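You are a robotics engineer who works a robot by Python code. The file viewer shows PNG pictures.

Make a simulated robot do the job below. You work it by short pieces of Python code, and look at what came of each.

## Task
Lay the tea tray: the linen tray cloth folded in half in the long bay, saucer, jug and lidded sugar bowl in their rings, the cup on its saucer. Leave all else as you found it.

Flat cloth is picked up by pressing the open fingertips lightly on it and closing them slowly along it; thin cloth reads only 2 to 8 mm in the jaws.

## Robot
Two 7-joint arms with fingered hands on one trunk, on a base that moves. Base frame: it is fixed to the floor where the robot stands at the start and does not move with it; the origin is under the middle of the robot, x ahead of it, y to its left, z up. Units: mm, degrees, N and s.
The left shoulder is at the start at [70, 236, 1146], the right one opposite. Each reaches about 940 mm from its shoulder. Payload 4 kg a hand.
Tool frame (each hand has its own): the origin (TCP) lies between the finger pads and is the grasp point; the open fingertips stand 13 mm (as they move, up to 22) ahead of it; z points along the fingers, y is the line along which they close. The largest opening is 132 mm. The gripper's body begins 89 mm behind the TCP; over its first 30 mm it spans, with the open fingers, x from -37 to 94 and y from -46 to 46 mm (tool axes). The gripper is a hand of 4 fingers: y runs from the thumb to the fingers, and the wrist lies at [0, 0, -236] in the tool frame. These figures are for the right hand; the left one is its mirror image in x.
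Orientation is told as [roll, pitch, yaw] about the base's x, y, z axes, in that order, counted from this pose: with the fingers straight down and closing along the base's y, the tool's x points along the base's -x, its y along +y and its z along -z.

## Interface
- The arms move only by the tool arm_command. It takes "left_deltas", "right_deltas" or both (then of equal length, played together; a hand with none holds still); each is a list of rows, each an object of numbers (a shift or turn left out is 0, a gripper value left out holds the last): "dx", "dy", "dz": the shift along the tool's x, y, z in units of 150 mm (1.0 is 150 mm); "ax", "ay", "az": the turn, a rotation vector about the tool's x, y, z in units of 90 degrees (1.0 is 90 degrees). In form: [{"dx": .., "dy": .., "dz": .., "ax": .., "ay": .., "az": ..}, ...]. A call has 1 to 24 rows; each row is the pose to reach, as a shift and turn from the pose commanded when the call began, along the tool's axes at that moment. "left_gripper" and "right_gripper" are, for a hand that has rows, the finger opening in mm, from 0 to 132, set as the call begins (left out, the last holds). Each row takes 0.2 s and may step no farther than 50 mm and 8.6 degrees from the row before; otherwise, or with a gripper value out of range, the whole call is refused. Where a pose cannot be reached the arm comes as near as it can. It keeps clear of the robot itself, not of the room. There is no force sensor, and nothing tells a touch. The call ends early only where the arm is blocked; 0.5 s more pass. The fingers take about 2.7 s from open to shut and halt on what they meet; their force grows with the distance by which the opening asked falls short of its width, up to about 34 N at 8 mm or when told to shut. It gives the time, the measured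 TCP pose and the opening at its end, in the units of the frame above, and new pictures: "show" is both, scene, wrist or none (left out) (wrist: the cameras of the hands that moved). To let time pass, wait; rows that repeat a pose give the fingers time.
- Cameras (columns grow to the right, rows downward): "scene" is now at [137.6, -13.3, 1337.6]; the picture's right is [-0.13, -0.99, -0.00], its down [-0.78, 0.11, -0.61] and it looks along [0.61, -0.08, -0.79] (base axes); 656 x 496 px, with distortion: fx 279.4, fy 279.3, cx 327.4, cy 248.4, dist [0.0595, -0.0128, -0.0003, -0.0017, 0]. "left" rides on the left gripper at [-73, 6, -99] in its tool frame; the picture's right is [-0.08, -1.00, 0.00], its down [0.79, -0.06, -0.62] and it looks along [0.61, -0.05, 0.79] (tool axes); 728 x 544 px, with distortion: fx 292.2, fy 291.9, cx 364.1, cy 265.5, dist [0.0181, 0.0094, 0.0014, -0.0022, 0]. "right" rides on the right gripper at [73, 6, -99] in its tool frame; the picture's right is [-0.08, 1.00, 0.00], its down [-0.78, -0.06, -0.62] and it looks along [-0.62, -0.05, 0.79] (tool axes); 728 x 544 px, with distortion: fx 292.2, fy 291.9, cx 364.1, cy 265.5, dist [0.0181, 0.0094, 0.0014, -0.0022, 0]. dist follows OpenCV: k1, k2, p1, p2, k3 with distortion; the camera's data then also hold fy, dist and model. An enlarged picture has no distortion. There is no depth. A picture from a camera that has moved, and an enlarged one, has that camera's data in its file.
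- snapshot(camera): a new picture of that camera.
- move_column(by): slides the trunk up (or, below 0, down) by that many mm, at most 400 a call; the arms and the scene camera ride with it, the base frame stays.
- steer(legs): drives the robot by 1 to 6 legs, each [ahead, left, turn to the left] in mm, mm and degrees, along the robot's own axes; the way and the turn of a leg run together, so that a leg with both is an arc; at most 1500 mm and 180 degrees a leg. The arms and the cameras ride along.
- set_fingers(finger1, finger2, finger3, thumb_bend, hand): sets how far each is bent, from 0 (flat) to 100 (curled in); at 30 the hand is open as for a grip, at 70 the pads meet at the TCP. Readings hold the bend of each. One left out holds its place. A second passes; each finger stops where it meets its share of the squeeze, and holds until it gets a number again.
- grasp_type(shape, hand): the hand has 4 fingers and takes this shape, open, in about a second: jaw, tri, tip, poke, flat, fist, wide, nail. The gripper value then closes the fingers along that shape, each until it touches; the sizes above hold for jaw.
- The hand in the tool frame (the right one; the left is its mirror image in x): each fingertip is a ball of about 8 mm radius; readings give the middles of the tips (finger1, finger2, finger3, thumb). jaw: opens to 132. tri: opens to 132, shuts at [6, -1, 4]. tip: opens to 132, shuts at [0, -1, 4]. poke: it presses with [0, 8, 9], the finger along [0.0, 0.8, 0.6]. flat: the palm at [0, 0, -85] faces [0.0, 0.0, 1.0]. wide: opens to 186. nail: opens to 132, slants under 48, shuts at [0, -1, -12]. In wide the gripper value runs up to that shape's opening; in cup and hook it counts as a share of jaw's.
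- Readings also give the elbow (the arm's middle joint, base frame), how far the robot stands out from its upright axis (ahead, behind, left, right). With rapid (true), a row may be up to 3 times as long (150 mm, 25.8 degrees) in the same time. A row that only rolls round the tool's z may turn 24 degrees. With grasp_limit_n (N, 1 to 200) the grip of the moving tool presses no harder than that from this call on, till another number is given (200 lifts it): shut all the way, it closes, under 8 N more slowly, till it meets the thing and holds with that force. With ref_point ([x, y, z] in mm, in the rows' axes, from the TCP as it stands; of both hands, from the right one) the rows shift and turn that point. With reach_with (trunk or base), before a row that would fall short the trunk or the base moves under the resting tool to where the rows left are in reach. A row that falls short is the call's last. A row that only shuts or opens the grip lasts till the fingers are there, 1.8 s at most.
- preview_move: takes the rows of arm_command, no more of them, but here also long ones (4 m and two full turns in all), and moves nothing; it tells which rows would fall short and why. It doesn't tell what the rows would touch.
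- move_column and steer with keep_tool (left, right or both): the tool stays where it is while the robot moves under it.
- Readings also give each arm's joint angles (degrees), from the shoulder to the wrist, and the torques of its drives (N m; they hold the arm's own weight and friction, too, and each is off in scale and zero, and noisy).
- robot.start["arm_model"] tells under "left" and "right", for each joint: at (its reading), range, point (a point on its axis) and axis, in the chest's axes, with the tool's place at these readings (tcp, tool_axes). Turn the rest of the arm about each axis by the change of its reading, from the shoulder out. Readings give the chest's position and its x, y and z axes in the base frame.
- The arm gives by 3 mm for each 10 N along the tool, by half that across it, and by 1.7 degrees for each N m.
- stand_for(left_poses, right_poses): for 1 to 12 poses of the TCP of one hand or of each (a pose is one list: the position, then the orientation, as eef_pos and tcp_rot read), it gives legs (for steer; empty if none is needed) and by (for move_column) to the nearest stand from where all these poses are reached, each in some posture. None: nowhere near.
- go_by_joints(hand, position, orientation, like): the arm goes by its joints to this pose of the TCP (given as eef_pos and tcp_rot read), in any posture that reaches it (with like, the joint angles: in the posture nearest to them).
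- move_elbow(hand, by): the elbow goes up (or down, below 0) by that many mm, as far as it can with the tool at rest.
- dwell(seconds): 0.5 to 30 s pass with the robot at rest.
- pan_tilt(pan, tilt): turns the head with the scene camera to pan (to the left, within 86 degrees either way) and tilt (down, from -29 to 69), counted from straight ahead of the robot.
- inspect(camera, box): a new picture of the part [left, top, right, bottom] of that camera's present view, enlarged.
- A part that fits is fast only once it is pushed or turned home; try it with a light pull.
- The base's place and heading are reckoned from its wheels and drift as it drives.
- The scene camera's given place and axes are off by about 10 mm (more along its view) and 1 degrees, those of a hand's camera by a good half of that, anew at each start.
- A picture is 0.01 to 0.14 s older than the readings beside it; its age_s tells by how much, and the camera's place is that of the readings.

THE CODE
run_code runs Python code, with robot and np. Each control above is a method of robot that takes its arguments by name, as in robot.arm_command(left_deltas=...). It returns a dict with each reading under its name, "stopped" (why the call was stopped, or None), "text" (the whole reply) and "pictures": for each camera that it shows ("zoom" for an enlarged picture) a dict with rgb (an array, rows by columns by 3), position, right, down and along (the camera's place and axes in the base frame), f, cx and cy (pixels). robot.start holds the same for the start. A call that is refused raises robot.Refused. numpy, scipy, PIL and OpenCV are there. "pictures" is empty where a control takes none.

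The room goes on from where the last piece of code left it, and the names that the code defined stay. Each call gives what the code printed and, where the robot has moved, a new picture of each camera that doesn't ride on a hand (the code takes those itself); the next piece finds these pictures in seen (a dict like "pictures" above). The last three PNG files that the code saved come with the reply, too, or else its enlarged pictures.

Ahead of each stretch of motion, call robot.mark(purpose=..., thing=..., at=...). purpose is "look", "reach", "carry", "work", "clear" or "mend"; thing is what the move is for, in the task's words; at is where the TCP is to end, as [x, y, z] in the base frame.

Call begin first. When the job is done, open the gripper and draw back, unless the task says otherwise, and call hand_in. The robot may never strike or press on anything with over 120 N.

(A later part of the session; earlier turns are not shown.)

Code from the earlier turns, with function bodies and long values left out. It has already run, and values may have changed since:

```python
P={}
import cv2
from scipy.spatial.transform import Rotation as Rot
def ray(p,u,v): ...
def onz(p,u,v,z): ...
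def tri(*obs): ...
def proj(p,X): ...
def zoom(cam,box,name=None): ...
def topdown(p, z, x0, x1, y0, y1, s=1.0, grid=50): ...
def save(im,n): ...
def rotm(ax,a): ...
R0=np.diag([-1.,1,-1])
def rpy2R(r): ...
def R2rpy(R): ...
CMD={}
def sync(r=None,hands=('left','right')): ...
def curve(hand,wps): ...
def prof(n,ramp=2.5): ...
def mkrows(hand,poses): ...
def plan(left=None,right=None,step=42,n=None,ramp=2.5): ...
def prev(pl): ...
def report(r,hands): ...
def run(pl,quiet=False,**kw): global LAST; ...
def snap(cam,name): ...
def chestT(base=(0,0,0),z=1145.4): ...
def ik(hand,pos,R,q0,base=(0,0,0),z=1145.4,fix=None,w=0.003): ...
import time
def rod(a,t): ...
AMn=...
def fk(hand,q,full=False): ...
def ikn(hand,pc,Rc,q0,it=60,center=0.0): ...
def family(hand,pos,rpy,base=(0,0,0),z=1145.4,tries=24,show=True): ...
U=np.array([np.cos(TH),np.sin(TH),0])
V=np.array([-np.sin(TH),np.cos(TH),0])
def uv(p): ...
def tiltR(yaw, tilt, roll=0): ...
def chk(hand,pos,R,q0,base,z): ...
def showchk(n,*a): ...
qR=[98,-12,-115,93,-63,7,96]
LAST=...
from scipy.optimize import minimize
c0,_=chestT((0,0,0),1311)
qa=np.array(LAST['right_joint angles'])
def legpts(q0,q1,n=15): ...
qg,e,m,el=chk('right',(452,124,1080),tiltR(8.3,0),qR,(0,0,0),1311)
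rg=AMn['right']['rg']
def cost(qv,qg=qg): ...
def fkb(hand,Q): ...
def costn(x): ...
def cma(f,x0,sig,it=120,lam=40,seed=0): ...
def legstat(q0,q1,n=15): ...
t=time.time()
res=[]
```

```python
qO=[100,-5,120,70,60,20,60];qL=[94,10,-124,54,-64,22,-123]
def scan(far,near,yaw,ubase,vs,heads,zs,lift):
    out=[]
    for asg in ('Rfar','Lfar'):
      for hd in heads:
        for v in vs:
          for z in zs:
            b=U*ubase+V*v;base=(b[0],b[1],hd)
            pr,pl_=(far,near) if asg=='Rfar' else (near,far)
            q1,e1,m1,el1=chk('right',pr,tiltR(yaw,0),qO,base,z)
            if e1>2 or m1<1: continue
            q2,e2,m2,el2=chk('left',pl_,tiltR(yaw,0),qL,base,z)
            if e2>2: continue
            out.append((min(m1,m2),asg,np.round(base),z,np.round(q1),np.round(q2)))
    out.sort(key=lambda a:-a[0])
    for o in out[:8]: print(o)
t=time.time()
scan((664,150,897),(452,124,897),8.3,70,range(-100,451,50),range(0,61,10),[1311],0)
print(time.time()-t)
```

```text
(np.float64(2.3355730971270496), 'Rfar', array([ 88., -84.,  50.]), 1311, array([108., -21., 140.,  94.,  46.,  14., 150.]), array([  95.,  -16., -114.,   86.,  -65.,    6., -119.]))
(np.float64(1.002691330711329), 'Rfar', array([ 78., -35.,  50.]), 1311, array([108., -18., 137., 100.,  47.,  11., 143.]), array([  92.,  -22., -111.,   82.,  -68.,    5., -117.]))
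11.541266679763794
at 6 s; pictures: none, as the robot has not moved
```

```python
def swivel(pts):
    S,E,W=pts[1],pts[3],pts[5];n=(W-S)/np.linalg.norm(W-S)
    up=np.array([0,0,1.])-n*n[2];up/=np.linalg.norm(up);lf=np.cross(up,n)
    return np.degrees(np.arctan2((E-S)@lf,(E-S)@up))%360
def selfmotion(q,pc,Rc,steps=400):
    q=np.array(q,float);out=[];Np=None
    for k in range(steps):
        for j in range(2):
            p,Rt,pts,ax=fk('right',q,True)
            e=np.r_[pc-p,200*cv2.Rodrigues(Rc@Rt.T)[0].ravel()];J=np.vstack([np.cross(ax,p-pts).T,200*ax.T])
            q=q+np.degrees(np.linalg.pinv(J)@e)
        N=np.linalg.svd(J)[2][-1]
        if Np is None: N=N*np.sign(-N[2])
        else: N=N*np.sign(N@Np)
        Np=N;out.append(np.r_[swivel(pts),q,pts[3]+c0])
        if out[-1][0]>300 and k>20: break
        q=q+3*N
    return np.array(out)
for pos,hd,tilt in [((400,-620,1130),-45,30),((450,-560,1130),-35,30),((520,-560,1120),-35,35),((560,-500,1120),-25,40)]:
    R=Rot.from_rotvec(np.radians(tilt)*np.array([np.sin(np.radians(hd)),-np.cos(np.radians(hd)),0])).as_matrix()@R0
    q,e,m,el=chk('right',pos,R,qa,(0,0,0),1311)
    o=selfmotion(q,np.array(pos)-c0,R)
    print(pos,hd,tilt,'err',round(e),R[:,2].round(2))
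    for row in o[::max(1,len(o)//12)]: print('   ',np.round(row))
```

```text
(400, -620, 1130) -45 30 err 0 [ 0.3 -0.3 -0.9]
    [  37.  135.    1.  109.  122.   44.   -1.   53.  321. -272. 1552.]
    [  61.  114.   -2.   91.  120.   70.   -8.   59.  389. -251. 1454.]
    [  87.   93.    1.   73.  117.   94.  -18.   64.  417. -268. 1340.]
    [ 114.   74.   10.   57.  114.  120.  -30.   63.  401. -320. 1237.]
    [ 143.   59.   23.   44.  110.  148.  -40.   55.  349. -391. 1172.]
    [ 173.   47.   37.   36.  108.  177.  -45.   40.  281. -459. 1149.]
    [ 203.   32.   51.   33.  110.  206.  -42.   24.  203. -515. 1154.]
    [ 230.   12.   65.   36.  113.  232.  -33.   15.  122. -558. 1193.]
    [ 249.  -17.   75.   51.  115.  249.  -26.   13.   71. -576. 1244.]
    [ 259.  -47.   79.   74.  116.  258.  -21.   13.   49. -580. 1279.]
    [ 266.  -76.   79.   98.  117.  265.  -18.   13.   35. -581. 1308.]
    [ 274. -106.   77.  122.  118.  273.  -15.   14.   23. -578. 1343.]
    [ 288. -135.   69.  140.  120.  286.  -10.   16.   13. -565. 1405.]
(450, -560, 1130) -35 30 err 0 [ 0.4 -0.3 -0.9]
    [  34.  138.   -4.  116.  124.   43.   -1.   60.  314. -237. 1562.]
    [  61.  114.  -10.   94.  121.   71.   -9.   67.  388. -201. 1454.]
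    [  90.   91.   -7.   71.  118.   99.  -19.   71.  419. -219. 1327.]
    [ 121.   70.    5.   50.  115.  128.  -32.   69.  402. -287. 1216.]
    [ 155.   56.   22.   36.  111.  160.  -41.   57.  348. -380. 1157.]
    [ 191.   44.   39.   26.  111.  194.  -42.   39.  272. -465. 1146.]
    [ 225.   29.   59.   19.  114.  227.  -33.   26.  180. -538. 1180.]
    [ 255.    6.   79.   24.  118.  255.  -22.   22.  105. -578. 1264.]
    [ 264.  -28.   85.   51.  119.  263.  -18.   23.   86. -582. 1299.]
    [ 267.  -61.   86.   82.  119.  266.  -17.   23.   81. -582. 1313.]
    [ 270.  -93.   86.  113.  119.  269.  -16.   23.   77. -582. 1324.]
    [ 274. -127.   84.  143.  120.  273.  -14.   24.   70. -581. 1344.]
    [ 291. -158.   70.  161.  122.  290.   -8.   27.   57. -564. 1424.]
(520, -560, 1120) -35 35 err 0 [ 0.5 -0.3 -0.8]
    [  37.  132.   -6.  122.  116.   39.   -7.   70.  339. -225. 1535.]
    [  66.  109.  -14.   96.  114.   67.  -16.   80.  398. -179. 1419.]
    [  96.   84.  -11.   69.  110.   93.  -29.   87.  417. -195. 1288.]
    [ 128.   65.    2.   45.  105.  122.  -45.   86.  394. -269. 1185.]
    [ 160.   54.   19.   29.  100.  157.  -58.   70.  350. -363. 1147.]
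    [ 189.   48.   34.   21.   99.  193.  -59.   44.  300. -437. 1144.]
    [ 221.   38.   51.   12.  104.  228.  -50.   24.  227. -508. 1163.]
    [ 254.   34.   74.   -8.  109.  260.  -33.   19.  151. -567. 1249.]
    [ 268.   59.   84.  -43.  111.  272.  -26.   21.  130. -578. 1305.]
    [ 272.   92.   86.  -78.  112.  275.  -25.   22.  125. -578. 1321.]
    [ 275.  125.   86. -113.  112.  278.  -23.   22.  123. -578. 1334.]
    [ 280.  157.   83. -148.  113.  282.  -21.   23.  119. -577. 1356.]
    [ 301.  174.   66. -180.  115.  301.  -13.   29.  117. -552. 1448.]
(560, -500, 1120) -25 40 err 0 [ 0.6 -0.3 -0.8]
    [  35.  134.  -10.  128.  119.   38.  -14.   75.  334. -198. 1538.]
    [  62.  112.  -21.  103.  117.   63.  -22.   84.  385. -141. 1431.]
    [  89.   88.  -21.   76.  115.   87.  -33.   91.  407. -139. 1310.]
    [ 117.   68.  -11.   50.  111.  112.  -46.   93.  399. -194. 1202.]
    [ 147.   56.    6.   32.  106.  143.  -58.   83.  371. -285. 1143.]
    [ 174.   50.   20.   23.  104.  177.  -63.   61.  338. -365. 1129.]
    [ 200.   43.   34.   16.  106.  211.  -59.   37.  289. -434. 1127.]
    [ 230.   36.   53.    4.  110.  244.  -47.   25.  218. -513. 1164.]
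    [ 258.   43.   74.  -21.  114.  269.  -35.   25.  165. -565. 1254.]
    [ 269.   69.   81.  -55.  115.  279.  -30.   27.  151. -573. 1301.]
    [ 274.   99.   83.  -88.  116.  283.  -28.   28.  146. -574. 1325.]
    [ 280.  129.   81. -121.  116.  288.  -26.   30.  143. -573. 1349.]
    [ 290.  156.   75. -155.  117.  297.  -22.   33.  140. -565. 1396.]
at 6 s; pictures: none, as the robot has not moved
```

```python
def leanR(hd,tilt,yaw=0):
    return Rot.from_rotvec(np.radians(tilt)*np.array([np.sin(np.radians(hd)),-np.cos(np.radians(hd)),0])).as_matrix()@tiltR(yaw,0)
for dist,z,hd,tilt in [(720,1100,-45,45),(760,1120,-35,50),(680,1120,-45,60),(800,1150,-20,60)]:
    pos=(70+dist*np.cos(np.radians(hd)),-236+dist*np.sin(np.radians(hd)),z)
    R=leanR(hd,tilt)
    q,e,m,el=chk('right',pos,R,qa,(0,0,0),1311)
    o=selfmotion(q,np.array(pos)-c0,R)
    print(np.round(pos),hd,tilt,'err',round(e))
    for row in o[::max(1,len(o)//10)]: print('   ',np.round(row))
```

```text
[ 579. -745. 1100.] -45 45 err 0
    [  52.  110.   10.  111.   84.   40.  -13.   83.  391. -324. 1418.]
    [  96.   81.    7.   76.   80.   62.  -37.  111.  410. -305. 1268.]
    [ 142.   54.   17.   43.   78.   68.  -66.  144.  350. -355. 1142.]
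    [ 171.   37.   25.   33.   84.   37.  -81.  189.  279. -396. 1083.]
    [ 181.   31.   28.   38.   87.   -8.  -83.  232.  245. -416. 1071.]
    [ 195.   30.   37.   38.   82.  -51.  -79.  276.  224. -461. 1095.]
    [ 232.   25.   60.   16.   78.  -69.  -57.  318.  169. -539. 1175.]
    [ 266.   41.   81.  -28.   80.  -61.  -35.  340.  138. -574. 1277.]
    [ 276.   80.   84.  -76.   81.  -57.  -29.  346.  136. -576. 1309.]
    [ 283.  122.   83. -123.   81.  -54.  -25.  350.  137. -576. 1333.]
[ 693. -672. 1120.] -35 50 err 0
    [  54.  107.    3.  112.   77.   37.  -15.   98.  405. -278. 1403.]
    [  89.   86.   -1.   81.   74.   52.  -32.  123.  418. -257. 1294.]
    [ 125.   66.    4.   51.   73.   56.  -54.  151.  393. -284. 1188.]
    [ 157.   50.   14.   32.   77.   40.  -70.  187.  343. -334. 1118.]
    [ 176.   41.   22.   27.   80.    9.  -75.  224.  300. -377. 1091.]
    [ 191.   37.   31.   25.   79.  -24.  -74.  261.  272. -422. 1098.]
    [ 214.   38.   45.   11.   75.  -50.  -64.  299.  245. -483. 1141.]
    [ 245.   47.   62.  -20.   73.  -56.  -47.  327.  219. -535. 1217.]
    [ 266.   70.   71.  -59.   74.  -53.  -35.  343.  210. -552. 1280.]
    [ 282.   98.   71.  -99.   75.  -48.  -26.  354.  210. -553. 1328.]
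    [ 299.  124.   65. -139.   77.  -40.  -18.  367.  219. -541. 1385.]
[ 551. -717. 1120.] -45 60 err 0
    [  52.  112.    2.  116.  104.   27.  -36.   81.  396. -276. 1431.]
    [  93.   81.   -6.   85.  102.   43.  -48.  111.  416. -230. 1262.]
    [ 133.   51.    0.   57.  102.   45.  -62.  147.  353. -261. 1108.]
    [ 164.   30.   11.   44.  104.   25.  -71.  190.  261. -322. 1033.]
    [ 184.   18.   21.   42.  104.   -8.  -72.  234.  193. -381. 1020.]
    [ 207.    8.   37.   39.  103.  -37.  -68.  278.  134. -460. 1054.]
    [ 245.  -10.   64.   31.  102.  -46.  -55.  320.   73. -553. 1171.]
    [ 272.  -50.   82.   51.  102.  -41.  -46.  342.   64. -581. 1281.]
    [ 279.  -93.   84.   89.  103.  -39.  -43.  347.   68. -583. 1312.]
    [ 284. -135.   83.  126.  103.  -37.  -42.  351.   73. -582. 1337.]
    [ 301. -178.   73.  157.  103.  -30.  -37.  363.   97. -569. 1406.]
[ 822. -510. 1150.] -20 60 err 0
    [  51.  108.   -9.  122.   74.   26.  -20.  113.  405. -203. 1406.]
    [  79.   92.  -15.   94.   72.   35.  -29.  136.  414. -171. 1325.]
    [ 106.   76.  -14.   66.   72.   38.  -41.  160.  407. -175. 1240.]
    [ 134.   61.   -7.   42.   73.   34.  -53.  187.  386. -211. 1164.]
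    [ 159.   51.    3.   25.   75.   19.  -61.  219.  357. -268. 1115.]
    [ 180.   45.   15.   14.   75.   -1.  -63.  251.  330. -331. 1100.]
    [ 202.   45.   28.    2.   74.  -21.  -60.  283.  310. -397. 1117.]
    [ 226.   50.   41.  -18.   73.  -34.  -52.  313.  296. -456. 1165.]
    [ 250.   64.   52.  -46.   72.  -38.  -42.  337.  289. -493. 1229.]
    [ 270.   82.   56.  -77.   72.  -37.  -34.  354.  289. -505. 1290.]
    [ 289.  102.   54. -110.   73.  -33.  -26.  370.  294. -499. 1349.]
at 6 s; pictures: none, as the robot has not moved
```

```python
pa,Ra=CMD['right'];pg=np.array([452,124,1040.]);Rg=tiltR(8.3,0)
def poseA(x):
    dist,z,hd,tilt,thd=x[:5]
    return np.array([70+dist*np.cos(np.radians(hd)),-236+dist*np.sin(np.radians(hd)),z]),leanR(thd,tilt)
def evalx(x,show=False):
    pA,RA=poseA(x);q1,e,pts=ikn('right',pA-c0,RA,[105,5,115,50,25,-20,90],it=10,center=20)
    q2=np.array(x[5:]);p2,R2,pts2,_=fk('right',q2,True);p2=p2+c0
    dev,sink,furn,head,body,left,wall,L=legstat(q1,q2,13)
    rot=lambda A,B:np.degrees(np.linalg.norm(cv2.Rodrigues(A.T@B)[0]))
    l1=max(np.linalg.norm(pA-pa),5.8*rot(Ra,RA));l3=max(np.linalg.norm(pg-p2),5.8*rot(R2,Rg))
    sw=swivel(pts2)
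    c=l1+l3+0.6*L+10*max(0,dev-165)+10*max(0,sink-30)+10*(furn+head+body+left+wall)+20*e+10*max(0,265-sw)+20*((rg[:,0]+12-q2).clip(0).sum()+(q2-rg[:,1]+12).clip(0).sum())+20*max(0,25-q1[3])+5*max(0,1130-p2[2])+5*max(0,1130-pA[2])+5*max(0,q2[2]+90)
    if show: print('c',round(c),'A',pA,np.round(x[3:5]),'q1',np.round(q1),'q2',np.round(q2),'B',p2,np.round(100*R2[:,2]),'sw',round(sw),'l',round(l1),round(L),round(l3),'rot3',round(rot(R2,Rg)),'dev',round(dev),round(sink))
    return c
t=time.time();best=[]
for x0 in [[84,118,-30,75,-25, 90,25,-100,35,-20,-35,60],[80,120,-45,80,-30, 85,25,-95,50,-20,-60,60]]:
    sc=np.array([10,10,1,1,1,1,1,1,1,1,1,1.])
    f,x=cma(lambda x:evalx(x*sc),x0,5,it=70,lam=28);best.append(x*sc);evalx(x*sc,True);print(time.time()-t)
```

```text
c 1420 A [ 825.4 -612.7 1137.7] [99.  7.] q1 [ 82.  28. 133.  27.  23. -63. 131.] q2 [ 75.  12. -98.  15.   5. -62.  51.] B [ 878.9 -486.3 1134.7] [ 53. -85.   2.] sw 266 l 576 152 751 rot3 129 dev 26 24
14.383452892303467
c 1292 A [ 768.8 -568.  1143.7] [90. 22.] q1 [ 86.  34. 122.  25.  65. -64. 119.] q2 [ 80.  -5. -91.  18. -23. -94.  -6.] B [ 812.2 -283.2 1156.4] [ 33. -94.  -1.] sw 302 l 522 351 556 rot3 96 dev 50 25
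32.48190426826477
at 6 s; pictures: none, as the robot has not moved
```

```python
def evalx(x,show=False):
    pA,RA=poseA(x);q1,e,pts=ikn('right',pA-c0,RA,[105,5,115,50,25,-20,90],it=10,center=20)
    q2=np.array(x[5:]);p2,R2,pts2,_=fk('right',q2,True);p2=p2+c0
    dev,sink,furn,head,body,left,wall,L=legstat(q1,q2,13)
    T,RR,_=fkb('right',q1+np.outer(np.linspace(0,1,13),q2-q1));zz=np.vstack([Ra[:,2],RR[:,:,2],Rg[:,2]])
    wag=np.degrees(np.arccos(np.clip((zz[1:]*zz[:-1]).sum(1),-1,1))).sum()
    rot=lambda A,B:np.degrees(np.linalg.norm(cv2.Rodrigues(A.T@B)[0]))
    l1=max(np.linalg.norm(pA-pa),5.8*rot(Ra,RA));l3=max(np.linalg.norm(pg-p2),5.8*rot(R2,Rg))
    sw=swivel(pts2)
    c=l1+l3+0.6*L+3*wag+10*max(0,dev-175)+10*max(0,sink-30)+10*(furn+head+body+left+wall)+20*e+10*max(0,262-sw)+20*((rg[:,0]+12-q2).clip(0).sum()+(q2-rg[:,1]+12).clip(0).sum())+20*max(0,22-q1[3])+5*max(0,1090-p2[2])+5*max(0,1060-pA[2])+5*max(0,q2[2]+85)
    if show: print('c',round(c),'A',pA,np.round(x[3:5]),'q1',np.round(q1),'q2',np.round(q2),'B',p2,np.round(100*R2[:,2]),'sw',round(sw),'l',round(l1),round(L),round(l3),'rot3',round(rot(R2,Rg)),'dev',round(dev),round(sink),'wag',round(wag))
    return c
t=time.time();best=[]
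for x0 in [[76,112,-30,45,-10, 85,15,-90,20,-50,-45,60],[72,110,-45,30,-20, 85,10,-90,20,-60,-30,60]]:
    f,x=cma(lambda x:evalx(x*sc),x0,5,it=90,lam=28);best.append(x*sc);evalx(x*sc,True);print(time.time()-t)
```

```text
c 2064 A [ 545.2 -850.6 1065. ] [54.  5.] q1 [ 72.  59.  77.  10.  24. -73. 166.] q2 [ 93.  -0. -85.  14. -71. -36.  42.] B [ 827.2 -250.4 1091. ] [ 44. -43. -79.] sw 342 l 406 779 532 rot3 57 dev 161 6 wag 135
24.752444982528687
c 2081 A [ 628.5 -840.9 1064.9] [55. -4.] q1 [ 74.  51.  75.  12.  17. -61. 172.] q2 [ 93.   7. -84.  15. -71. -33.  67.] B [ 826.3 -325.3 1093.2] [ 41. -41. -82.] sw 337 l 464 692 587 rot3 82 dev 156 0 wag 131
45.69505596160889
at 6 s; pictures: none, as the robot has not moved
```

```python
HB=np.array([[x,y,z] for x in(-40,40) for y in(-85,85) for z in(13,-60)]+[[94,y,z] for y in(-46,46) for z in(-89,-130)])
def clearance(q0,q1,n=25):
    T,R,pts=fkb('right',q0+np.outer(np.linspace(0,1,n),q1-q0))
    B=(T[:,None]+c0+np.einsum('nij,kj->nki',R,HB)).reshape(-1,3)
    return B[:,2].min(),(B@U).max(),(pts[:,3,2]+c0[2]).min()
def evaly(x,show=False):
    q1=np.array(x[:7]);q2=np.array(x[7:]);p2,R2,pts2,_=fk('right',q2,True);p2=p2+c0
    c=0;zz=[]
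    for a,b in((qa,q1),(q1,q2)):
        dev,sink,furn,head,body,left,wall,L=legstat(a,b,11)
        T,RR,_=fkb('right',a+np.outer(np.linspace(0,1,9),b-a));zz+=list(RR[:,:,2])
        zmin,umax,el=clearance(a,b,9)
        c+=0.6*L+1.5*abs(b-a).max()+10*max(0,dev-170)+10*max(0,sink-30)+10*(furn+head+body+left+wall)+10*max(0,1060-zmin)+10*max(0,umax-850)
        c+=20*((rg[:,0]+12-b).clip(0).sum()+(b-rg[:,1]+12).clip(0).sum())+30*max(0,22-b[3])
        if show: print('  leg',np.round(b),T[-1]+c0,np.round(100*RR[-1,:,2]),'dev',round(dev),'sink',round(sink),'L',round(L),'zmin',round(zmin),'umax',round(umax),'elbow',round(el))
    zz=np.vstack([zz,Rg[:,2]]);wag=np.degrees(np.arccos(np.clip((zz[1:]*zz[:-1]).sum(1),-1,1))).sum()
    rot3=np.degrees(np.linalg.norm(cv2.Rodrigues(R2.T@Rg)[0]));l3=max(np.linalg.norm(pg-p2),5.8*rot3)
    c+=0.6*l3+2*wag+10*max(0,262-swivel(pts2))+10*max(0,q2[2]+85)+0.5*rot3
    if show: print('c',round(c),'wag',round(wag),'l3',round(l3),'rot3',round(rot3),'sw',round(swivel(pts2)))
    return c
t=time.time();best=[]
for sd,x0 in enumerate([[80,45,80,22,25,-60,55, 90,5,-85,22,-65,-40,55],[85,25,110,25,40,-50,55, 85,10,-90,22,-40,-55,55]]):
    f,x=cma(evaly,x0,5,it=110,lam=32,seed=sd);best.append(x);evaly(x,True);print(time.time()-t)
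```

```text
leg [ 51.  46.  53.  68.  72. -78.  79.] [ 335.7 -925.1 1156. ] [ 36. -59. -72.] dev 84 sink 0 L 428 zmin 1083 umax 223 elbow 1189
  leg [ 84.  21. -85.  22. -30. -71. -37.] [ 813.7 -574.2 1157. ] [ 27. -93. -25.] dev 98 sink 14 L 683 zmin 1063 umax 795 elbow 1189
c 1946 wag 184 l3 795 rot3 76 sw 295
14.678646802902222
  leg [ 94.  41.  68.  28.  72. -34.  42.] [ 553.2 -835.4 1124.2] [ 45. -29. -84.] dev 168 sink 0 L 560 zmin 1063 umax 470 elbow 1340
  leg [  77.   11.  -85.   22.    3. -103.  -62.] [ 752.9 -465.  1154.9] [  -4. -100.   -9.] dev 169 sink 0 L 598 zmin 1061 umax 762 elbow 1240
c 1950 wag 228 l3 671 rot3 89 sw 262
29.422558784484863
at 6 s; pictures: none, as the robot has not moved
```

```python
def cost1(qv,show=False):
    c=0
    for a,b in((qa,qv),(qv,qg)):
        dev,sink,furn,head,body,left,wall,L=legstat(a,b,15)
        c+=0.3*L+10*max(0,dev-185)+10*max(0,sink-40)+10*(furn+head+body+left+wall)
        if show: print(np.round(b),np.round([dev,sink,furn,head,body,left,wall,L]),np.round(clearance(a,b)))
    return c+30*((rg[:,0]+8-qv).clip(0).sum()+(qv-rg[:,1]+8).clip(0).sum())
for x0 in [[40,50,30,70,40,-90,70],[20,50,30,90,50,-90,70],[30,80,0,60,20,-90,70]]:
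    f,x=cma(cost1,x0,10,it=70,lam=30);print(round(f));cost1(x,True)
def simpath(hand,q,poses,base=(0,0,0),z=1311,every=3):
    c,Rb=chestT(base,z);rgg=AMn[hand]['rg']
    for i,(p,R) in enumerate(poses):
        q,e,pts=ikn(hand,Rb.T@(p-c),Rb.T@R,q,it=6,center=10)
        if i%every==0 or i==len(poses)-1 or e>2: print('   ',i,np.round(p),'e',round(e),np.round(q),'m',round(np.minimum(q-rgg[:,0],rgg[:,1]-q).min()),np.round(Rb@pts[3]+c))
    return q
q2=best[0][7:];p2,R2=fk('right',q2);keep=CMD['right'];CMD['right']=(p2+c0,R2)
pl=plan(right=[((600,-200,1120),tiltR(8.3,0)),(pg,Rg)]);CMD['right']=keep
simpath('right',q2,pl['right'])
```

```text
4509
[ -12.   74.   65.   80.  -76. -107.   15.] [ 184.   43.    0.    0.    0.    0.    0. 1056.] [1123.  190. 1171.]
[ 124.  -11. -115.   90.  -59.   33.   94.] [ 420.   21.    0.    0.    0.  125.    0. 1832.] [ 990.  792. 1129.]
4356
[ -46.   49.   56.  116.   76. -101.   65.] [184.  38.   0.   0.   0.   0.   0. 715.] [1046.  184. 1058.]
[ 124.  -11. -115.   90.  -59.   33.   94.] [ 439.   41.    0.    0.    0.   96.    0. 2142.] [ 965.  770. 1020.]
4363
[ -46.   49.   57.  116.   73. -101.  -20.] [185.  40.   0.   0.   0.   0.   0. 722.] [1056.  184. 1058.]
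[ 124.  -11. -115.   90.  -59.   33.   94.] [ 438.   40.    0.    0.    0.   96.    0. 2141.] [ 955.  780. 1020.]
    0 [ 809. -567. 1157.] e 0 [ 85.  23. -82.  26. -35. -73. -35.] m 24 [ 401. -342. 1285.]
    3 [ 772. -507. 1155.] e 0 [ 81.  27. -49.  40. -65. -87. -26.] m 19 [ 391. -369. 1281.]
    6 [ 728. -434. 1149.] e 19 [  66.   13.    4.   56.  -66. -115.  -49.] m 0 [ 392. -316. 1204.]
    7 [ 712. -406. 1147.] e 40 [  62.   10.    8.   65.  -50. -115.  -64.] m 0 [ 387. -298. 1180.]
    8 [ 694. -376. 1143.] e 60 [  59.    7.    9.   71.  -38. -115.  -76.] m 0 [ 384. -280. 1165.]
    9 [ 675. -342. 1139.] e 83 [  58.    4.    9.   77.  -26. -115.  -85.] m 0 [ 380. -264. 1153.]
    10 [ 656. -306. 1135.] e 105 [  56.    2.    8.   81.  -17. -115.  -91.] m 0 [ 376. -250. 1143.]
    11 [ 637. -271. 1130.] e 127 [  54.   -0.    6.   86.  -10. -115.  -94.] m 0 [ 370. -236. 1133.]
    12 [ 618. -235. 1125.] e 145 [  52.   -2.    3.   90.   -5. -115.  -95.] m 0 [ 364. -222. 1123.]
    13 [ 600. -200. 1120.] e 159 [  50.   -4.   -1.   95.   -2. -115.  -94.] m 0 [ 356. -210. 1112.]
    14 [ 582. -164. 1114.] e 170 [  47.   -5.   -6.   99.    1. -115.  -91.] m 0 [ 347. -198. 1102.]
    15 [ 564. -128. 1108.] e 176 [  45.   -7.  -10.  102.    3. -115.  -88.] m 0 [ 339. -185. 1093.]
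    16 [ 547.  -92. 1100.] e 178 [  44.   -9.  -15.  104.    5. -115.  -84.] m 0 [ 329. -172. 1086.]
    17 [ 531.  -57. 1091.] e 175 [  42.  -11.  -20.  105.    7. -115.  -80.] m 0 [ 320. -159. 1079.]
    18 [ 514.  -21. 1082.] e 169 [  40.  -13.  -24.  105.    8. -115.  -76.] m 0 [ 310. -146. 1073.]
    19 [ 498.   15. 1072.] e 158 [  38.  -14.  -29.  104.   10. -115.  -73.] m 0 [ 300. -133. 1068.]
    20 [ 483.   51. 1062.] e 144 [  37.  -16.  -34.  102.   11. -115.  -69.] m 0 [ 290. -120. 1065.]
    21 [ 467.   87. 1051.] e 128 [  36.  -18.  -38.   99.   13. -115.  -66.] m 0 [ 280. -106. 1064.]
    22 [ 457.  112. 1044.] e 115 [  35.  -20.  -41.   97.   14. -115.  -64.] m 0 [ 274.  -96. 1064.]
    23 [ 452.  124. 1040.] e 109 [  35.  -21.  -43.   96.   15. -115.  -63.] m 0 [ 271.  -91. 1065.]
at 6 s; pictures: none, as the robot has not moved
```

```python
qg,e,m,el=chk('right',(452,124,1050),tiltR(8.3,0),qR,(0,0,0),1311)
def eval3(x,show=False):
    qs=[qa,np.array(x[:7]),np.array(x[7:]),qg];c=0;zz=[]
    for i,(a,b) in enumerate(zip(qs[:-1],qs[1:])):
        dev,sink,furn,head,body,left,wall,L=legstat(a,b,13)
        T,RR,_=fkb('right',a+np.outer(np.linspace(0,1,13),b-a));zz+=list(RR[:,:,2])
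        B=(T[:,None]+c0+np.einsum('nij,kj->nki',RR,HB)).reshape(-1,3)
        iron=(1060-B[(B[:,1]<-150)&(B[:,1]>-450),2]).clip(0).max(initial=0);low=(980-B[:,2]).clip(0).max()
        c+=0.6*L+1.5*abs(b-a).max()+0.3*abs(b-a).sum()+10*max(0,dev-165)+10*max(0,sink-30)+10*(furn+head+body+left+wall+iron+low)+10*max(0,(B@U).max()-850)
        c+=20*((rg[:,0]+10-b).clip(0).sum()+(b-rg[:,1]+10).clip(0).sum())+30*max(0,18-b[3])
        if show: print('  leg',np.round(b),T[-1]+c0,np.round(100*RR[-1,:,2]),'dev',round(dev),'sink',round(sink),'L',round(L),'zmin',round(B[:,2].min()),'umax',round((B@U).max()),'pen',np.round([furn,head,body,left,iron]))
    zz=np.array(zz);wag=np.degrees(np.arccos(np.clip((zz[1:]*zz[:-1]).sum(1),-1,1))).sum();c+=2*wag
    if show: print('c',round(c),'wag',round(wag))
    return c
t=time.time();best3=[]
for sd,x0 in enumerate([[51,46,53,68,72,-78,60,84,21,-95,25,-45,-50,80],[60,46,53,50,72,-70,60,70,41,-85,45,-65,-60,80]]):
    f,x=cma(eval3,x0,6,it=130,lam=36,seed=sd);best3.append((f,x));eval3(x,True);print(time.time()-t)
```

```text
leg [  -6.   36.   53.  109.   74. -105.   51.] [ 268.4 -785.4 1077.6] [ 27. -60. -75.] dev 163 sink 0 L 511 zmin 1032 umax 196 pen [0. 0. 0. 0. 0.]
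  leg [ 105.   60. -113.  134.  -74.  -86.   54.] [ 602.  -332.4 1191.1] [ 95. -30.  -9.] dev 165 sink 0 L 941 zmin 1032 umax 656 pen [0. 0. 0. 0. 0.]
  leg [ 119.  -11. -115.   89.  -59.   29.   94.] [ 452.  124. 1050.] [  -0.   -0. -100.] dev 110 sink 0 L 562 zmin 1030 umax 646 pen [ 0.  0.  0. 30.  0.]
c 3052 wag 265
20.5945987701416
  leg [  -5.   31.   57.  115.   74. -105.   57.] [ 256.8 -764.2 1074. ] [ 34. -60. -73.] dev 145 sink 0 L 465 zmin 1015 umax 194 pen [0. 0. 0. 0. 0.]
  leg [ 106.   56. -116.  134.  -74.  -90.   57.] [ 604.7 -306.1 1193.2] [ 97. -24.  -5.] dev 165 sink 0 L 992 zmin 1015 umax 648 pen [0. 0. 0. 0. 0.]
  leg [ 119.  -11. -115.   89.  -59.   29.   94.] [ 452.  124. 1050.] [  -0.   -0. -100.] dev 109 sink 1 L 542 zmin 1025 umax 648 pen [ 0.  0.  0. 31.  0.]
c 3059 wag 262
43.50151538848877
at 6 s; pictures: none, as the robot has not moved
```

```python
x=best3[0][1];v1=x[:7].copy();v2=x[7:].copy()
robot.mark(purpose='reach',thing='linen tray cloth',at=[452,124,900])
def gojoint(q):
    global LAST
    p,R=fk('right',q);Ca=np.array(LAST['chest axes']).T;p=Ca@p+np.array(LAST['chest position']);R=Ca@R
    LAST=robot.go_by_joints(hand='right',position=[float(a) for a in p],orientation=[float(a) for a in R2rpy(R)],like=[float(a) for a in q])
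    sync(LAST,['right']);report(LAST,['right'])
try:
    gojoint(v1)
    for c in ['right']: snap(c,c+'3')
    qn=np.array(LAST['right_joint angles']);print(np.round(legstat(qn,v2,31)),clearance(qn,v2))
    if abs(qn-v1).max()<12:
        gojoint(v2)
        for c in ['right','scene']: snap(c,c+'4')
        save(P['right4']['rgb'],'b.png')
    save(P['right3']['rgb'],'a.png')
except robot.Refused as e: print('refused',e)
```

```text
right pos [ 267.5 -785.8 1075.8] err [0. 0. 0.] rot [-8.6, 39.8, 100.7] open 132.2 bend [30.0, 30.0, 30.0, 30.0]
   tips [[22.4, 74.4, 5.2], [-0.1, 75.1, 5.0], [-22.7, 74.6, 5.0], [0.0, -74.7, 4.3]] 
   q [90.5, 22.2, 86.3, 110.0, 74.3, -35.2, -50.1] tq [13.51, 0.38, -9.36, -0.67, -0.46, -0.32, 0.08] elbow [379.8, -394.4, 1313.2]
   t 9.1 chest [5.4, -2.5, 1310.1] base [-0.8, -1.7, 0.0] stopped None
[ 793.    0.    0.    0.    0.    0.    0. 2171.] (np.float64(1035.3309065447017), np.float64(632.1279427695371), np.float64(1317.6474258347043))
at 9 s; pictures: scene, a.png
```

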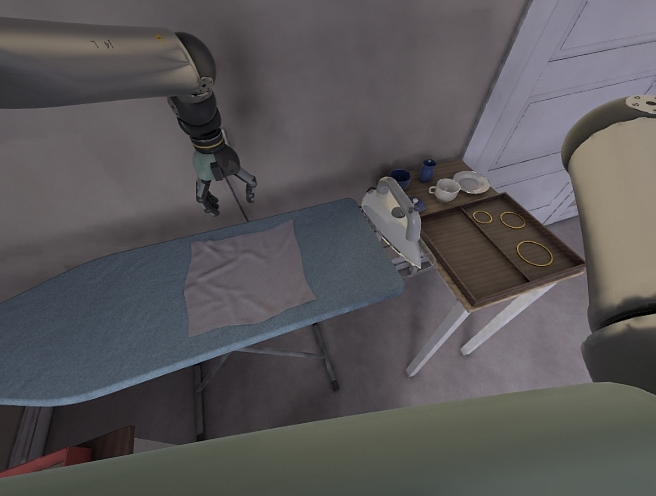

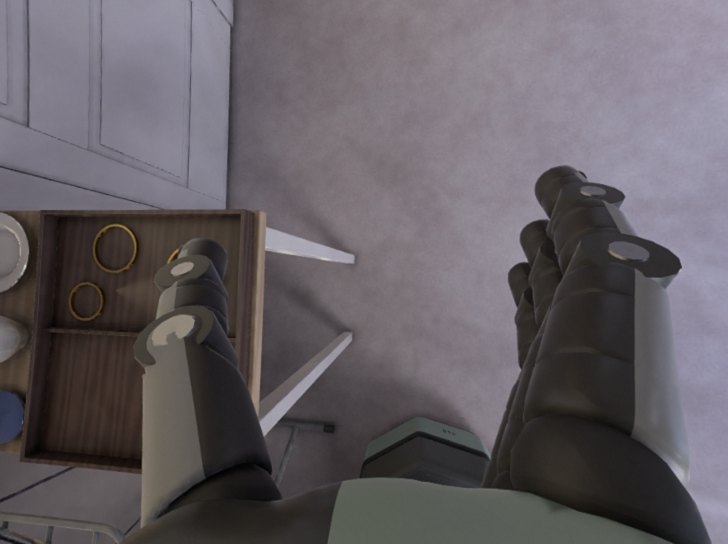

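```python
zoom('right',[0,190,280,480],'r3_tray')
qn=np.array(LAST['right_joint angles']);p,R=fk('right',qn);print(p+c0,R2rpy(R),R[:,2])
o=selfmotion(qn,p,R)
for row in o[::max(1,len(o)//16)]: print('   ',np.round(row))
print(v1)
```

```text
[ 264.1 -783.8 1081.1] [ -9.   40.2 100.4] [ 0.3 -0.6 -0.8]
    [  82.   90.   22.   86.  110.   74.  -35.  -50.  381. -394. 1318.]
    [ 100.   75.   23.   79.  108.   88.  -44.  -45.  369. -401. 1241.]
    [ 118.   61.   27.   72.  105.  102.  -53.  -42.  335. -416. 1176.]
    [ 135.   48.   31.   66.  102.  118.  -62.  -44.  289. -440. 1134.]
    [ 149.   38.   37.   63.   99.  136.  -70.  -52.  245. -465. 1117.]
    [ 160.   32.   41.   62.   96.  154.  -74.  -65.  212. -484. 1114.]
    [ 169.   27.   44.   64.   95.  171.  -76.  -80.  187. -497. 1115.]
    [ 177.   22.   46.   67.   95.  187.  -76.  -96.  165. -504. 1112.]
    [ 186.   15.   47.   71.   96.  204.  -74. -112.  139. -507. 1106.]
    [ 196.    6.   47.   73.   99.  221.  -70. -125.  104. -509. 1100.]
    [ 209.   -6.   48.   75.  102.  238.  -64. -133.   57. -512. 1102.]
    [ 224.  -22.   50.   77.  105.  253.  -56. -136.    2. -520. 1124.]
    [ 240.  -40.   52.   79.  107.  266.  -48. -135.  -45. -528. 1165.]
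    [ 255.  -59.   54.   84.  109.  277.  -40. -132.  -79. -535. 1218.]
    [ 269.  -78.   55.   89.  110.  288.  -34. -127.  -96. -538. 1276.]
    [ 282.  -97.   55.   96.  112.  298.  -28. -122.  -99. -538. 1337.]
    [ 295. -117.   54.  102.  113.  309.  -24. -117.  -87. -533. 1398.]
[  -6.2   36.4   52.5  109.4   73.9 -104.7   51.2]
at 9 s; pictures: 037_zoom.png
```

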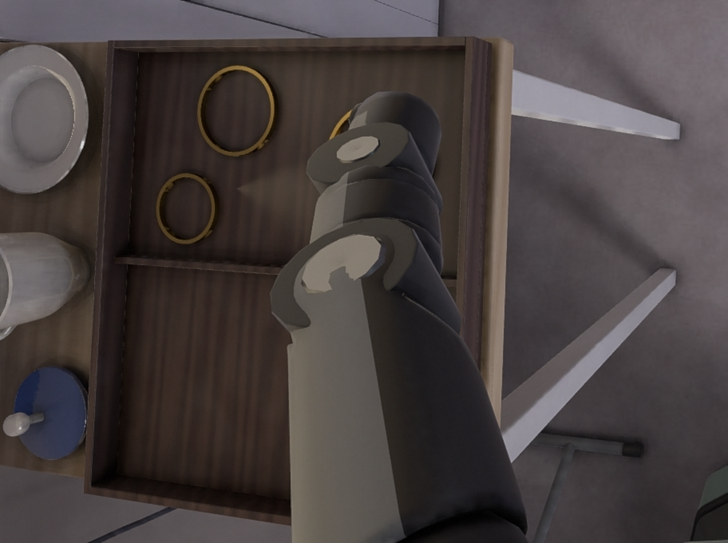

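```python
def eval4(x,show=False,lastrows=True):
    vs=list(np.array(x).reshape(-1,7));qs=[qn]+vs+[qg];c=0;zz=[]
    for i,(a,b) in enumerate(zip(qs[:-1],qs[1:])):
        dev,sink,furn,head,body,left,wall,L=legstat(a,b,13)
        T,RR,_=fkb('right',a+np.outer(np.linspace(0,1,13),b-a));zz+=list(RR[:,:,2])
        B=(T[:,None]+c0+np.einsum('nij,kj->nki',RR,HB)).reshape(-1,3)
        iron=(1055-B[(B[:,1]<-150)&(B[:,1]>-450),2]).clip(0).max(initial=0);low=(960-B[:,2]).clip(0).max()
        last=(i==len(qs)-2)
        c+=0.6*L+1.5*abs(b-a).max()+0.3*abs(b-a).sum()+10*max(0,dev-(260 if last else 170))+10*max(0,sink-30)+10*(furn+head+body+wall+iron+low)+(0 if last else 10*left)+10*max(0,(B@U).max()-860)
        c+=20*((rg[:,0]+10-b).clip(0).sum()+(b-rg[:,1]+10).clip(0).sum())+30*max(0,20-b[3])+30*max(0,-75-b[5])+30*max(0,abs(b[4])-68)
        if show: print('  leg',np.round(b),T[-1]+c0,np.round(100*RR[-1,:,2]),'dev',round(dev),'sink',round(sink),'L',round(L),'zmin',round(B[:,2].min()),'umax',round((B@U).max()),'pen',np.round([furn,head,body,left,iron]))
    zz=np.array(zz);wag=np.degrees(np.arccos(np.clip((zz[1:]*zz[:-1]).sum(1),-1,1))).sum();c+=2*wag
    if show: print('c',round(c),'wag',round(wag))
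    return c
t=time.time();best4=[]
for sd,x0 in enumerate([[70,50,-80,60,-50,-60,40],[60,70,-60,90,-60,-70,40],[30,30,30,90,10,-70,0,90,50,-95,90,-50,-50,60]]):
    f,x=cma(eval4,x0,8,it=90,lam=32,seed=sd);best4.append((f,x));eval4(x,True);print(time.time()-t)
```

```text
leg [108.  32. -10. 134. -68. -75.  46.] [ 284.5 -223.  1828.2] [47. -3. 88.] dev 393 sink 0 L 1336 zmin 1035 umax 305 pen [0. 0. 0. 0. 0.]
  leg [ 119.  -11. -115.   89.  -59.   29.   94.] [ 452.  124. 1050.] [  -0.   -0. -100.] dev 275 sink 0 L 1096 zmin 1037 umax 565 pen [0. 0. 0. 0. 0.]
c 5078 wag 319
10.3092782497406
  leg [  6.  80.  57.  59. -68. -75.  37.] [ 282.4 -978.7 1284.5] [  4. -78. -63.] dev 170 sink 0 L 749 zmin 1035 umax 206 pen [0. 0. 0. 0. 0.]
  leg [ 119.  -11. -115.   89.  -59.   29.   94.] [ 452.  124. 1050.] [  -0.   -0. -100.] dev 417 sink 0 L 1782 zmin 1024 umax 816 pen [  0.   0.   0. 131.   0.]
c 4473 wag 294
20.74358820915222
  leg [ 31.  22.  44.  85.  35. -75.  -0.] [ 514.3 -785.  1034.3] [ 42. -55. -72.] dev 168 sink 0 L 489 zmin 961 umax 421 pen [0. 0. 0. 0. 0.]
  leg [ 71.  22. -58.  74. -67. -74.  39.] [ 796.1 -208.3 1100.9] [ 74. -37. -57.] dev 169 sink 0 L 793 zmin 961 umax 840 pen [0. 0. 0. 0. 0.]
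  leg [ 119.  -11. -115.   89.  -59.   29.   94.] [ 452.  124. 1050.] [  -0.   -0. -100.] dev 176 sink 0 L 652 zmin 1032 umax 825 pen [  0.   0.   0. 185.   0.]
c 2191 wag 186
37.9851553440094
at 9 s; pictures: none, as the robot has not moved
```

```python
def eval5(x,show=False):
    return eval4(x,show)+12*max(0,x[9]+80)+3*abs(x[13]-65)
f,x=cma(eval5,best4[2][1],5,it=120,lam=36,seed=3);eval5(x,True);w1=x[:7].copy();w2=x[7:].copy()
p2,R2=fk('right',w2);keep=CMD['right'];CMD['right']=(p2+c0,R2)
pl=plan(right=[((520,-60,1090),tiltR(0,15)),(pg,Rg)]);CMD['right']=keep
simpath('right',w2,pl['right'],every=2)
```

```text
leg [ 33.  30.  33.  80.  55. -75.   6.] [ 496.3 -812.  1074.2] [ 31. -64. -71.] dev 170 sink 0 L 468 zmin 1002 umax 414 pen [0. 0. 0. 0. 0.]
  leg [ 81.  23. -80.  73. -59. -75.  65.] [ 814.8 -223.9 1125.7] [ 79. -48. -37.] dev 170 sink 0 L 836 zmin 1002 umax 860 pen [0. 0. 0. 0. 0.]
  leg [ 119.  -11. -115.   89.  -59.   29.   94.] [ 452.  124. 1050.] [  -0.   -0. -100.] dev 159 sink 0 L 635 zmin 1029 umax 840 pen [  0.   0.   0. 172.   0.]
c 2207 wag 185
    0 [ 805. -223. 1126.] e 0 [ 79.  24. -75.  76. -62. -76.  63.] m 22 [ 395. -349. 1255.]
    2 [ 752. -213. 1124.] e 0 [ 58.  20. -36.  87. -81. -89.  48.] m 3 [ 367. -334. 1157.]
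    4 [ 691. -192. 1120.] e 0 [  38.    1.   -6.  104.  -61. -105.   -7.] m 10 [ 310. -238. 1057.]
    6 [ 630. -161. 1113.] e 0 [  32.   -7.   -4.  113.  -36. -115.  -41.] m 0 [ 279. -188. 1036.]
    7 [ 600. -140. 1109.] e 29 [  30.   -8.   -8.  116.  -24. -115.  -52.] m 0 [ 272. -183. 1032.]
    8 [ 570. -115. 1103.] e 61 [  30.   -7.  -13.  118.  -13. -115.  -59.] m 0 [ 271. -182. 1031.]
    9 [ 542.  -87. 1096.] e 93 [  31.   -7.  -19.  119.   -5. -115.  -64.] m 0 [ 275. -180. 1034.]
    10 [ 518.  -57. 1089.] e 121 [  32.   -8.  -24.  118.    0. -115.  -65.] m 0 [ 279. -172. 1038.]
    11 [ 498.  -24. 1081.] e 138 [  33.  -10.  -28.  116.    4. -115.  -65.] m 0 [ 280. -160. 1043.]
    12 [ 483.   12. 1071.] e 142 [  34.  -12.  -33.  113.    7. -115.  -64.] m 0 [ 279. -144. 1047.]
    13 [ 470.   48. 1061.] e 137 [  34.  -15.  -36.  108.    9. -115.  -63.] m 0 [ 277. -127. 1051.]
    14 [ 460.   85. 1051.] e 125 [  34.  -18.  -39.  102.   11. -115.  -63.] m 0 [ 273. -109. 1056.]
    15 [ 454.  112. 1043.] e 114 [  34.  -20.  -42.   98.   13. -115.  -62.] m 0 [ 271.  -96. 1061.]
    16 [ 452.  124. 1040.] e 109 [  35.  -21.  -43.   96.   14. -115.  -62.] m 0 [ 270.  -90. 1064.]
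at 9 s; pictures: none, as the robot has not moved
```

```python
def eval6(x,show=False):
    vs=list(np.array(x).reshape(-1,7));qs=[qn]+vs;c=0;zz=[]
    for i,(a,b) in enumerate(zip(qs[:-1],qs[1:])):
        dev,sink,furn,head,body,left,wall,L=legstat(a,b,13)
        T,RR,_=fkb('right',a+np.outer(np.linspace(0,1,13),b-a));zz+=list(RR[:,:,2])
        B=(T[:,None]+c0+np.einsum('nij,kj->nki',RR,HB)).reshape(-1,3)
        iron=(1050-B[(B[:,1]<-150)&(B[:,1]>-450),2]).clip(0).max(initial=0);low=(960-B[:,2]).clip(0).max()
        c+=0.6*L+1.5*abs(b-a).max()+0.3*abs(b-a).sum()+10*max(0,dev-178)+10*max(0,sink-35)+10*(furn+head+body+wall+iron+low+left)+10*max(0,(B@U).max()-860)
        c+=20*((rg[:,0]+10-b).clip(0).sum()+(b-rg[:,1]+10).clip(0).sum())+30*max(0,20-b[3])+30*max(0,-76-b[5])+30*max(0,abs(b[4])-68)
        if show: print('  leg',np.round(b),T[-1]+c0,np.round(100*RR[-1,:,2]),'dev',round(dev),'sink',round(sink),'L',round(L),'zmin',round(B[:,2].min()),'umax',round((B@U).max()),'pen',np.round([furn,head,body,left,iron]))
    zz=np.array(zz+[Rg[:,2]]);wag=np.degrees(np.arccos(np.clip((zz[1:]*zz[:-1]).sum(1),-1,1))).sum();c+=2*wag
    b=vs[-1];rot3=np.degrees(np.linalg.norm(cv2.Rodrigues(RR[-1].T@Rg)[0]))
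    c+=0.6*np.linalg.norm(T[-1]+c0-pg)+2*rot3+20*max(0,b[2]+98)+20*max(0,-48-b[5])+20*max(0,85-b[0])+5*max(0,20-b[6])
    if show: print('c',round(c),'wag',round(wag),'rot3',round(rot3))
    return c
t=time.time();best6=[]
for sd,x0 in enumerate([list(w1)+[90,20,-100,50,-50,-48,60],[55,50,20,40,30,-70,0,92,15,-100,30,-50,-45,50]]):
    f,x=cma(eval6,x0,7,it=130,lam=36,seed=sd);best6.append((f,x));eval6(x,True);print(time.time()-t)
    b=x[7:];p2,R2=fk('right',b);keep=CMD['right'];CMD['right']=(p2+c0,R2)
    pl=plan(right=[((520,-100,1100),tiltR(0,10)),(pg,Rg)]);CMD['right']=keep
    simpath('right',b,pl['right'],every=3)
```

```text
leg [ 47.  45.  42.  65.  68. -76. -10.] [ 377.5 -916.5 1144.4] [ 24. -62. -75.] dev 90 sink 0 L 307 zmin 1035 umax 281 pen [0. 0. 0. 0. 0.]
  leg [ 85.  23. -98.  20. -39. -48.  20.] [ 831.4 -595.3 1101.6] [ 43. -82. -38.] dev 107 sink 12 L 725 zmin 1033 umax 828 pen [0. 0. 0. 0. 0.]
c 2021 wag 139 rot3 82
18.254807710647583
    0 [ 823. -585. 1102.] e 0 [ 87.  28. -99.  30. -45. -49.  27.] m 28 [ 392. -369. 1292.]
    3 [ 751. -499. 1102.] e 0 [ 91.  43. -89.  67. -74. -48.  44.] m 10 [ 345. -450. 1317.]
    6 [ 678. -398. 1101.] e 0 [ 108.   46. -109.   90.  -79.  -23.   60.] m 5 [ 322. -465. 1386.]
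    9 [ 612. -293. 1101.] e 0 [ 123.   42. -122.  105.  -72.   -3.   70.] m 12 [ 313. -445. 1448.]
    12 [ 556. -182. 1101.] e 0 [ 126.   33. -123.  112.  -67.    9.   79.] m 17 [ 327. -400. 1481.]
    15 [ 508.  -68. 1098.] e 0 [ 127.   19. -119.  111.  -62.   19.   89.] m 22 [ 351. -318. 1502.]
    18 [ 471.   46. 1067.] e 0 [ 123.    1. -116.  101.  -59.   24.   94.] m 24 [ 371. -214. 1488.]
    21 [ 452.  124. 1040.] e 0 [ 118.  -11. -115.   89.  -59.   28.   94.] m 12 [ 372. -138. 1459.]
  leg [ 49.  45.  40.  64.  68. -76. -47.] [ 387.9 -914.8 1147.8] [ 25. -61. -75.] dev 94 sink 0 L 318 zmin 1035 umax 289 pen [0. 0. 0. 0. 0.]
  leg [ 85.  23. -98.  20. -39. -48.  20.] [ 834.6 -589.1 1101.8] [ 44. -82. -38.] dev 110 sink 10 L 716 zmin 1033 umax 832 pen [0. 0. 0. 0. 0.]
c 2022 wag 140 rot3 82
35.64298367500305
    0 [ 826. -579. 1102.] e 0 [ 87.  28. -99.  30. -45. -49.  27.] m 28 [ 393. -367. 1292.]
    3 [ 753. -494. 1102.] e 0 [ 91.  43. -89.  67. -74. -49.  44.] m 10 [ 346. -448. 1316.]
    6 [ 679. -395. 1102.] e 0 [ 108.   46. -109.   90.  -79.  -23.   60.] m 5 [ 323. -463. 1386.]
    9 [ 613. -291. 1101.] e 0 [ 123.   41. -122.  105.  -72.   -3.   70.] m 12 [ 314. -444. 1449.]
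    12 [ 555. -181. 1101.] e 0 [ 126.   33. -122.  112.  -67.    9.   79.] m 17 [ 327. -399. 1482.]
    15 [ 507.  -67. 1098.] e 0 [ 127.   18. -119.  111.  -62.   19.   89.] m 22 [ 351. -317. 1502.]
    18 [ 471.   47. 1067.] e 0 [ 122.    1. -116.  101.  -59.   24.   94.] m 24 [ 371. -214. 1488.]
    21 [ 452.  124. 1040.] e 0 [ 118.  -11. -115.   89.  -59.   28.   94.] m 12 [ 372. -138. 1459.]
at 9 s; pictures: none, as the robot has not moved
```

```python
w1=best6[0][1][:7].copy();w2=best6[0][1][7:].copy();w1[4]=64;w1[5]=-73;w1[6]=-15;w2[3]=23
print(np.round(legstat(qn,w1,31)),np.round(legstat(w1,w2,31)),clearance(w1,w2))
robot.mark(purpose='reach',thing='linen tray cloth',at=[452,124,900])
try:
    gojoint(w1)
    qn=np.array(LAST['right_joint angles']);ls=legstat(qn,w2,31);print(np.round(ls),clearance(qn,w2))
    if ls[0]<185 and ls[1]<42:
        gojoint(w2)
        for c in ['right','scene']: snap(c,c+'4')
        save(P['right4']['rgb'],'b.png')
except robot.Refused as e: print('refused',e)
```

```text
[ 90.   0.   0.   0.   0.   0.   0. 315.] [123.   8.   0.   0.   0.   0.   0. 765.] (np.float64(1027.8837645452734), np.float64(841.4071904954208), np.float64(1173.4367555454835))
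right pos [ 376.9 -931.8 1150.1] err [0. 0. 0.] rot [34.9, 27.8, 163.8] open 132.2 bend [30.0, 30.0, 30.0, 30.0]
   tips [[22.4, 74.4, 5.2], [-0.1, 75.1, 5.0], [-22.7, 74.6, 5.0], [0.0, -74.7, 4.3]] 
   q [47.0, 45.4, 41.1, 65.5, 64.9, -73.8, -15.1] tq [13.5, 14.02, -2.01, 6.6, -0.76, 0.6, 0.07] elbow [256.2, -495.8, 1168.9]
   t 11.3 chest [4.1, -1.8, 1310.7] base [-0.8, -1.7, 0.0] stopped None
[121.   8.   0.   0.   0.   0.   0. 761.] (np.float64(1027.8837645452732), np.float64(840.6600646412675), np.float64(1173.6578512830606))
right pos [ 842.1 -573.5 1091.5] err [0. 0. 0.] rot [-41.8, -58.3, -12.9] open 132.2 bend [30.0, 30.0, 30.0, 30.0]
   tips [[22.4, 74.4, 5.2], [-0.1, 75.1, 5.0], [-22.7, 74.6, 5.0], [0.0, -74.7, 4.3]] 
   q [86.3, 25.8, -99.4, 28.3, -41.5, -49.1, 23.9] tq [27.08, 1.51, 3.85, -1.41, 1.21, -0.58, 0.17] elbow [397.6, -357.6, 1280.7]
   t 16.8 chest [6.4, -1.8, 1308.6] base [-0.8, -1.7, 0.0] stopped None
at 17 s; pictures: scene, b.png
```

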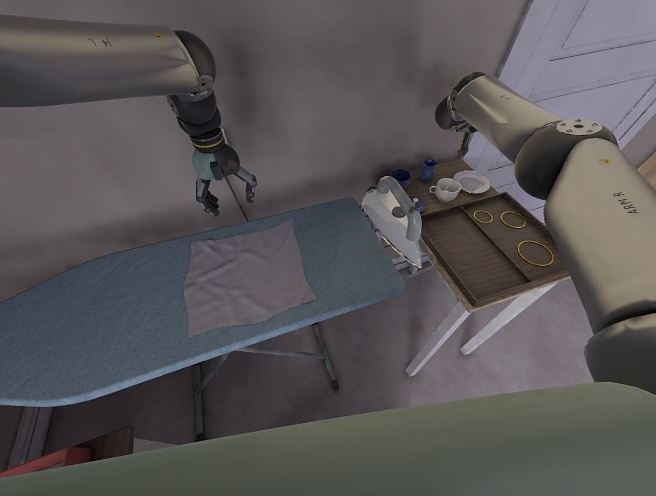

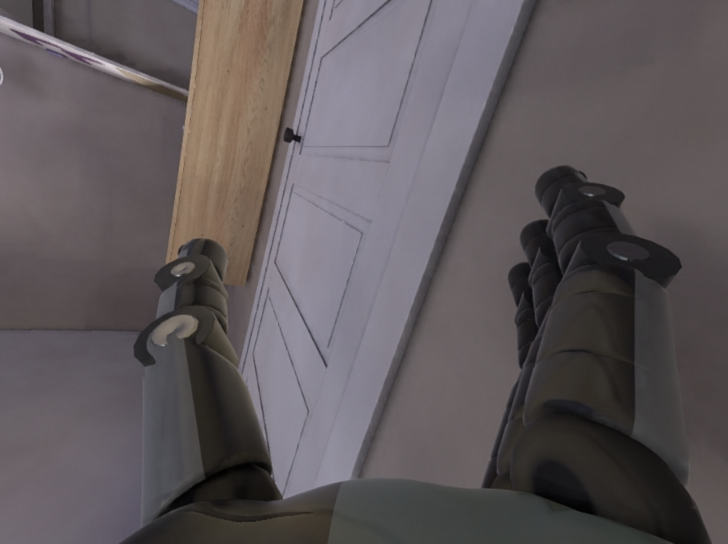

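```python
def Rmix(A,B,s): return A@Rot.from_rotvec(Rot.from_matrix(A.T@B).as_rotvec()*s).as_matrix()
Rn=CMD['right'][1]
pl=plan(right=[((620,-320,1115),Rmix(Rn,Rg,0.55)),((490,-50,1090),Rmix(Rn,Rg,0.93)),((450,124,1030),Rg)],step=46)
print(len(pl['right']))
B=np.concatenate([p+HB@R.T for p,R in pl['right']]);print('min z over iron',B[(B[:,1]<-180)&(B[:,1]>-420),2].min())
simpath('right',np.array(LAST['right_joint angles']),pl['right'],every=4)
r=prev(pl)
if 'short' not in r['text']:
    run(pl,right_gripper=66)
    for c in ['right','left','scene']: snap(c,c+'5')
    save(P['right5']['rgb'],'a.png');save(P['left5']['rgb'],'b.png')
```

```text
20
min z over iron 1039.6551761672483
    0 [ 831. -564. 1094.] e 0 [ 86.  28. -98.  33. -44. -50.  25.] m 31 [ 391. -370. 1289.]
    4 [ 712. -443. 1110.] e 12 [ 99.  42. -98.  78. -84. -40.  55.] m 0 [ 349. -441. 1351.]
    8 [ 604. -295. 1115.] e 0 [ 128.   31. -131.  104.  -74.    1.   73.] m 10 [ 327. -392. 1488.]
    12 [ 520. -132. 1101.] e 0 [ 130.   20. -125.  110.  -66.   20.   81.] m 18 [ 340. -328. 1513.]
    16 [ 466.   39. 1066.] e 0 [ 123.    1. -117.  101.  -59.   27.   92.] m 24 [ 370. -212. 1490.]
    19 [ 450.  124. 1030.] e 0 [ 117.  -11. -116.   90.  -59.   27.   94.] m 12 [ 375. -137. 1453.]
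every row is in reach
right fingertips at the last pose, as now bent (base frame): [[420.0, 196.0, 1025.0], [442.0, 199.0, 1025.0], [465.0, 203.0, 1025.0], [463.0, 52.0, 1026.0]]
right pos [ 451.9  125.6 1030.3] err [1.9 1.6 0.3] rot [-0.2, 0.2, 7.9] open 65.2 bend [50.0, 50.0, 50.0, 50.0]
   tips [[23.4, 41.0, 4.2], [-0.5, 41.0, 5.3], [-23.0, 41.2, 4.6], [0.3, -41.6, 3.3]] 
   q [113.4, -10.8, -110.7, 87.5, -66.0, 23.9, 91.3] tq [18.51, 5.09, 7.16, -3.24, 0.21, 0.13, 0.13] elbow [383.9, -143.3, 1433.8]
   t 22.2 chest [5.4, 1.4, 1309.4] base [-0.8, -1.7, 0.0] stopped None
at 22 s; pictures: scene, a.png, b.png
```

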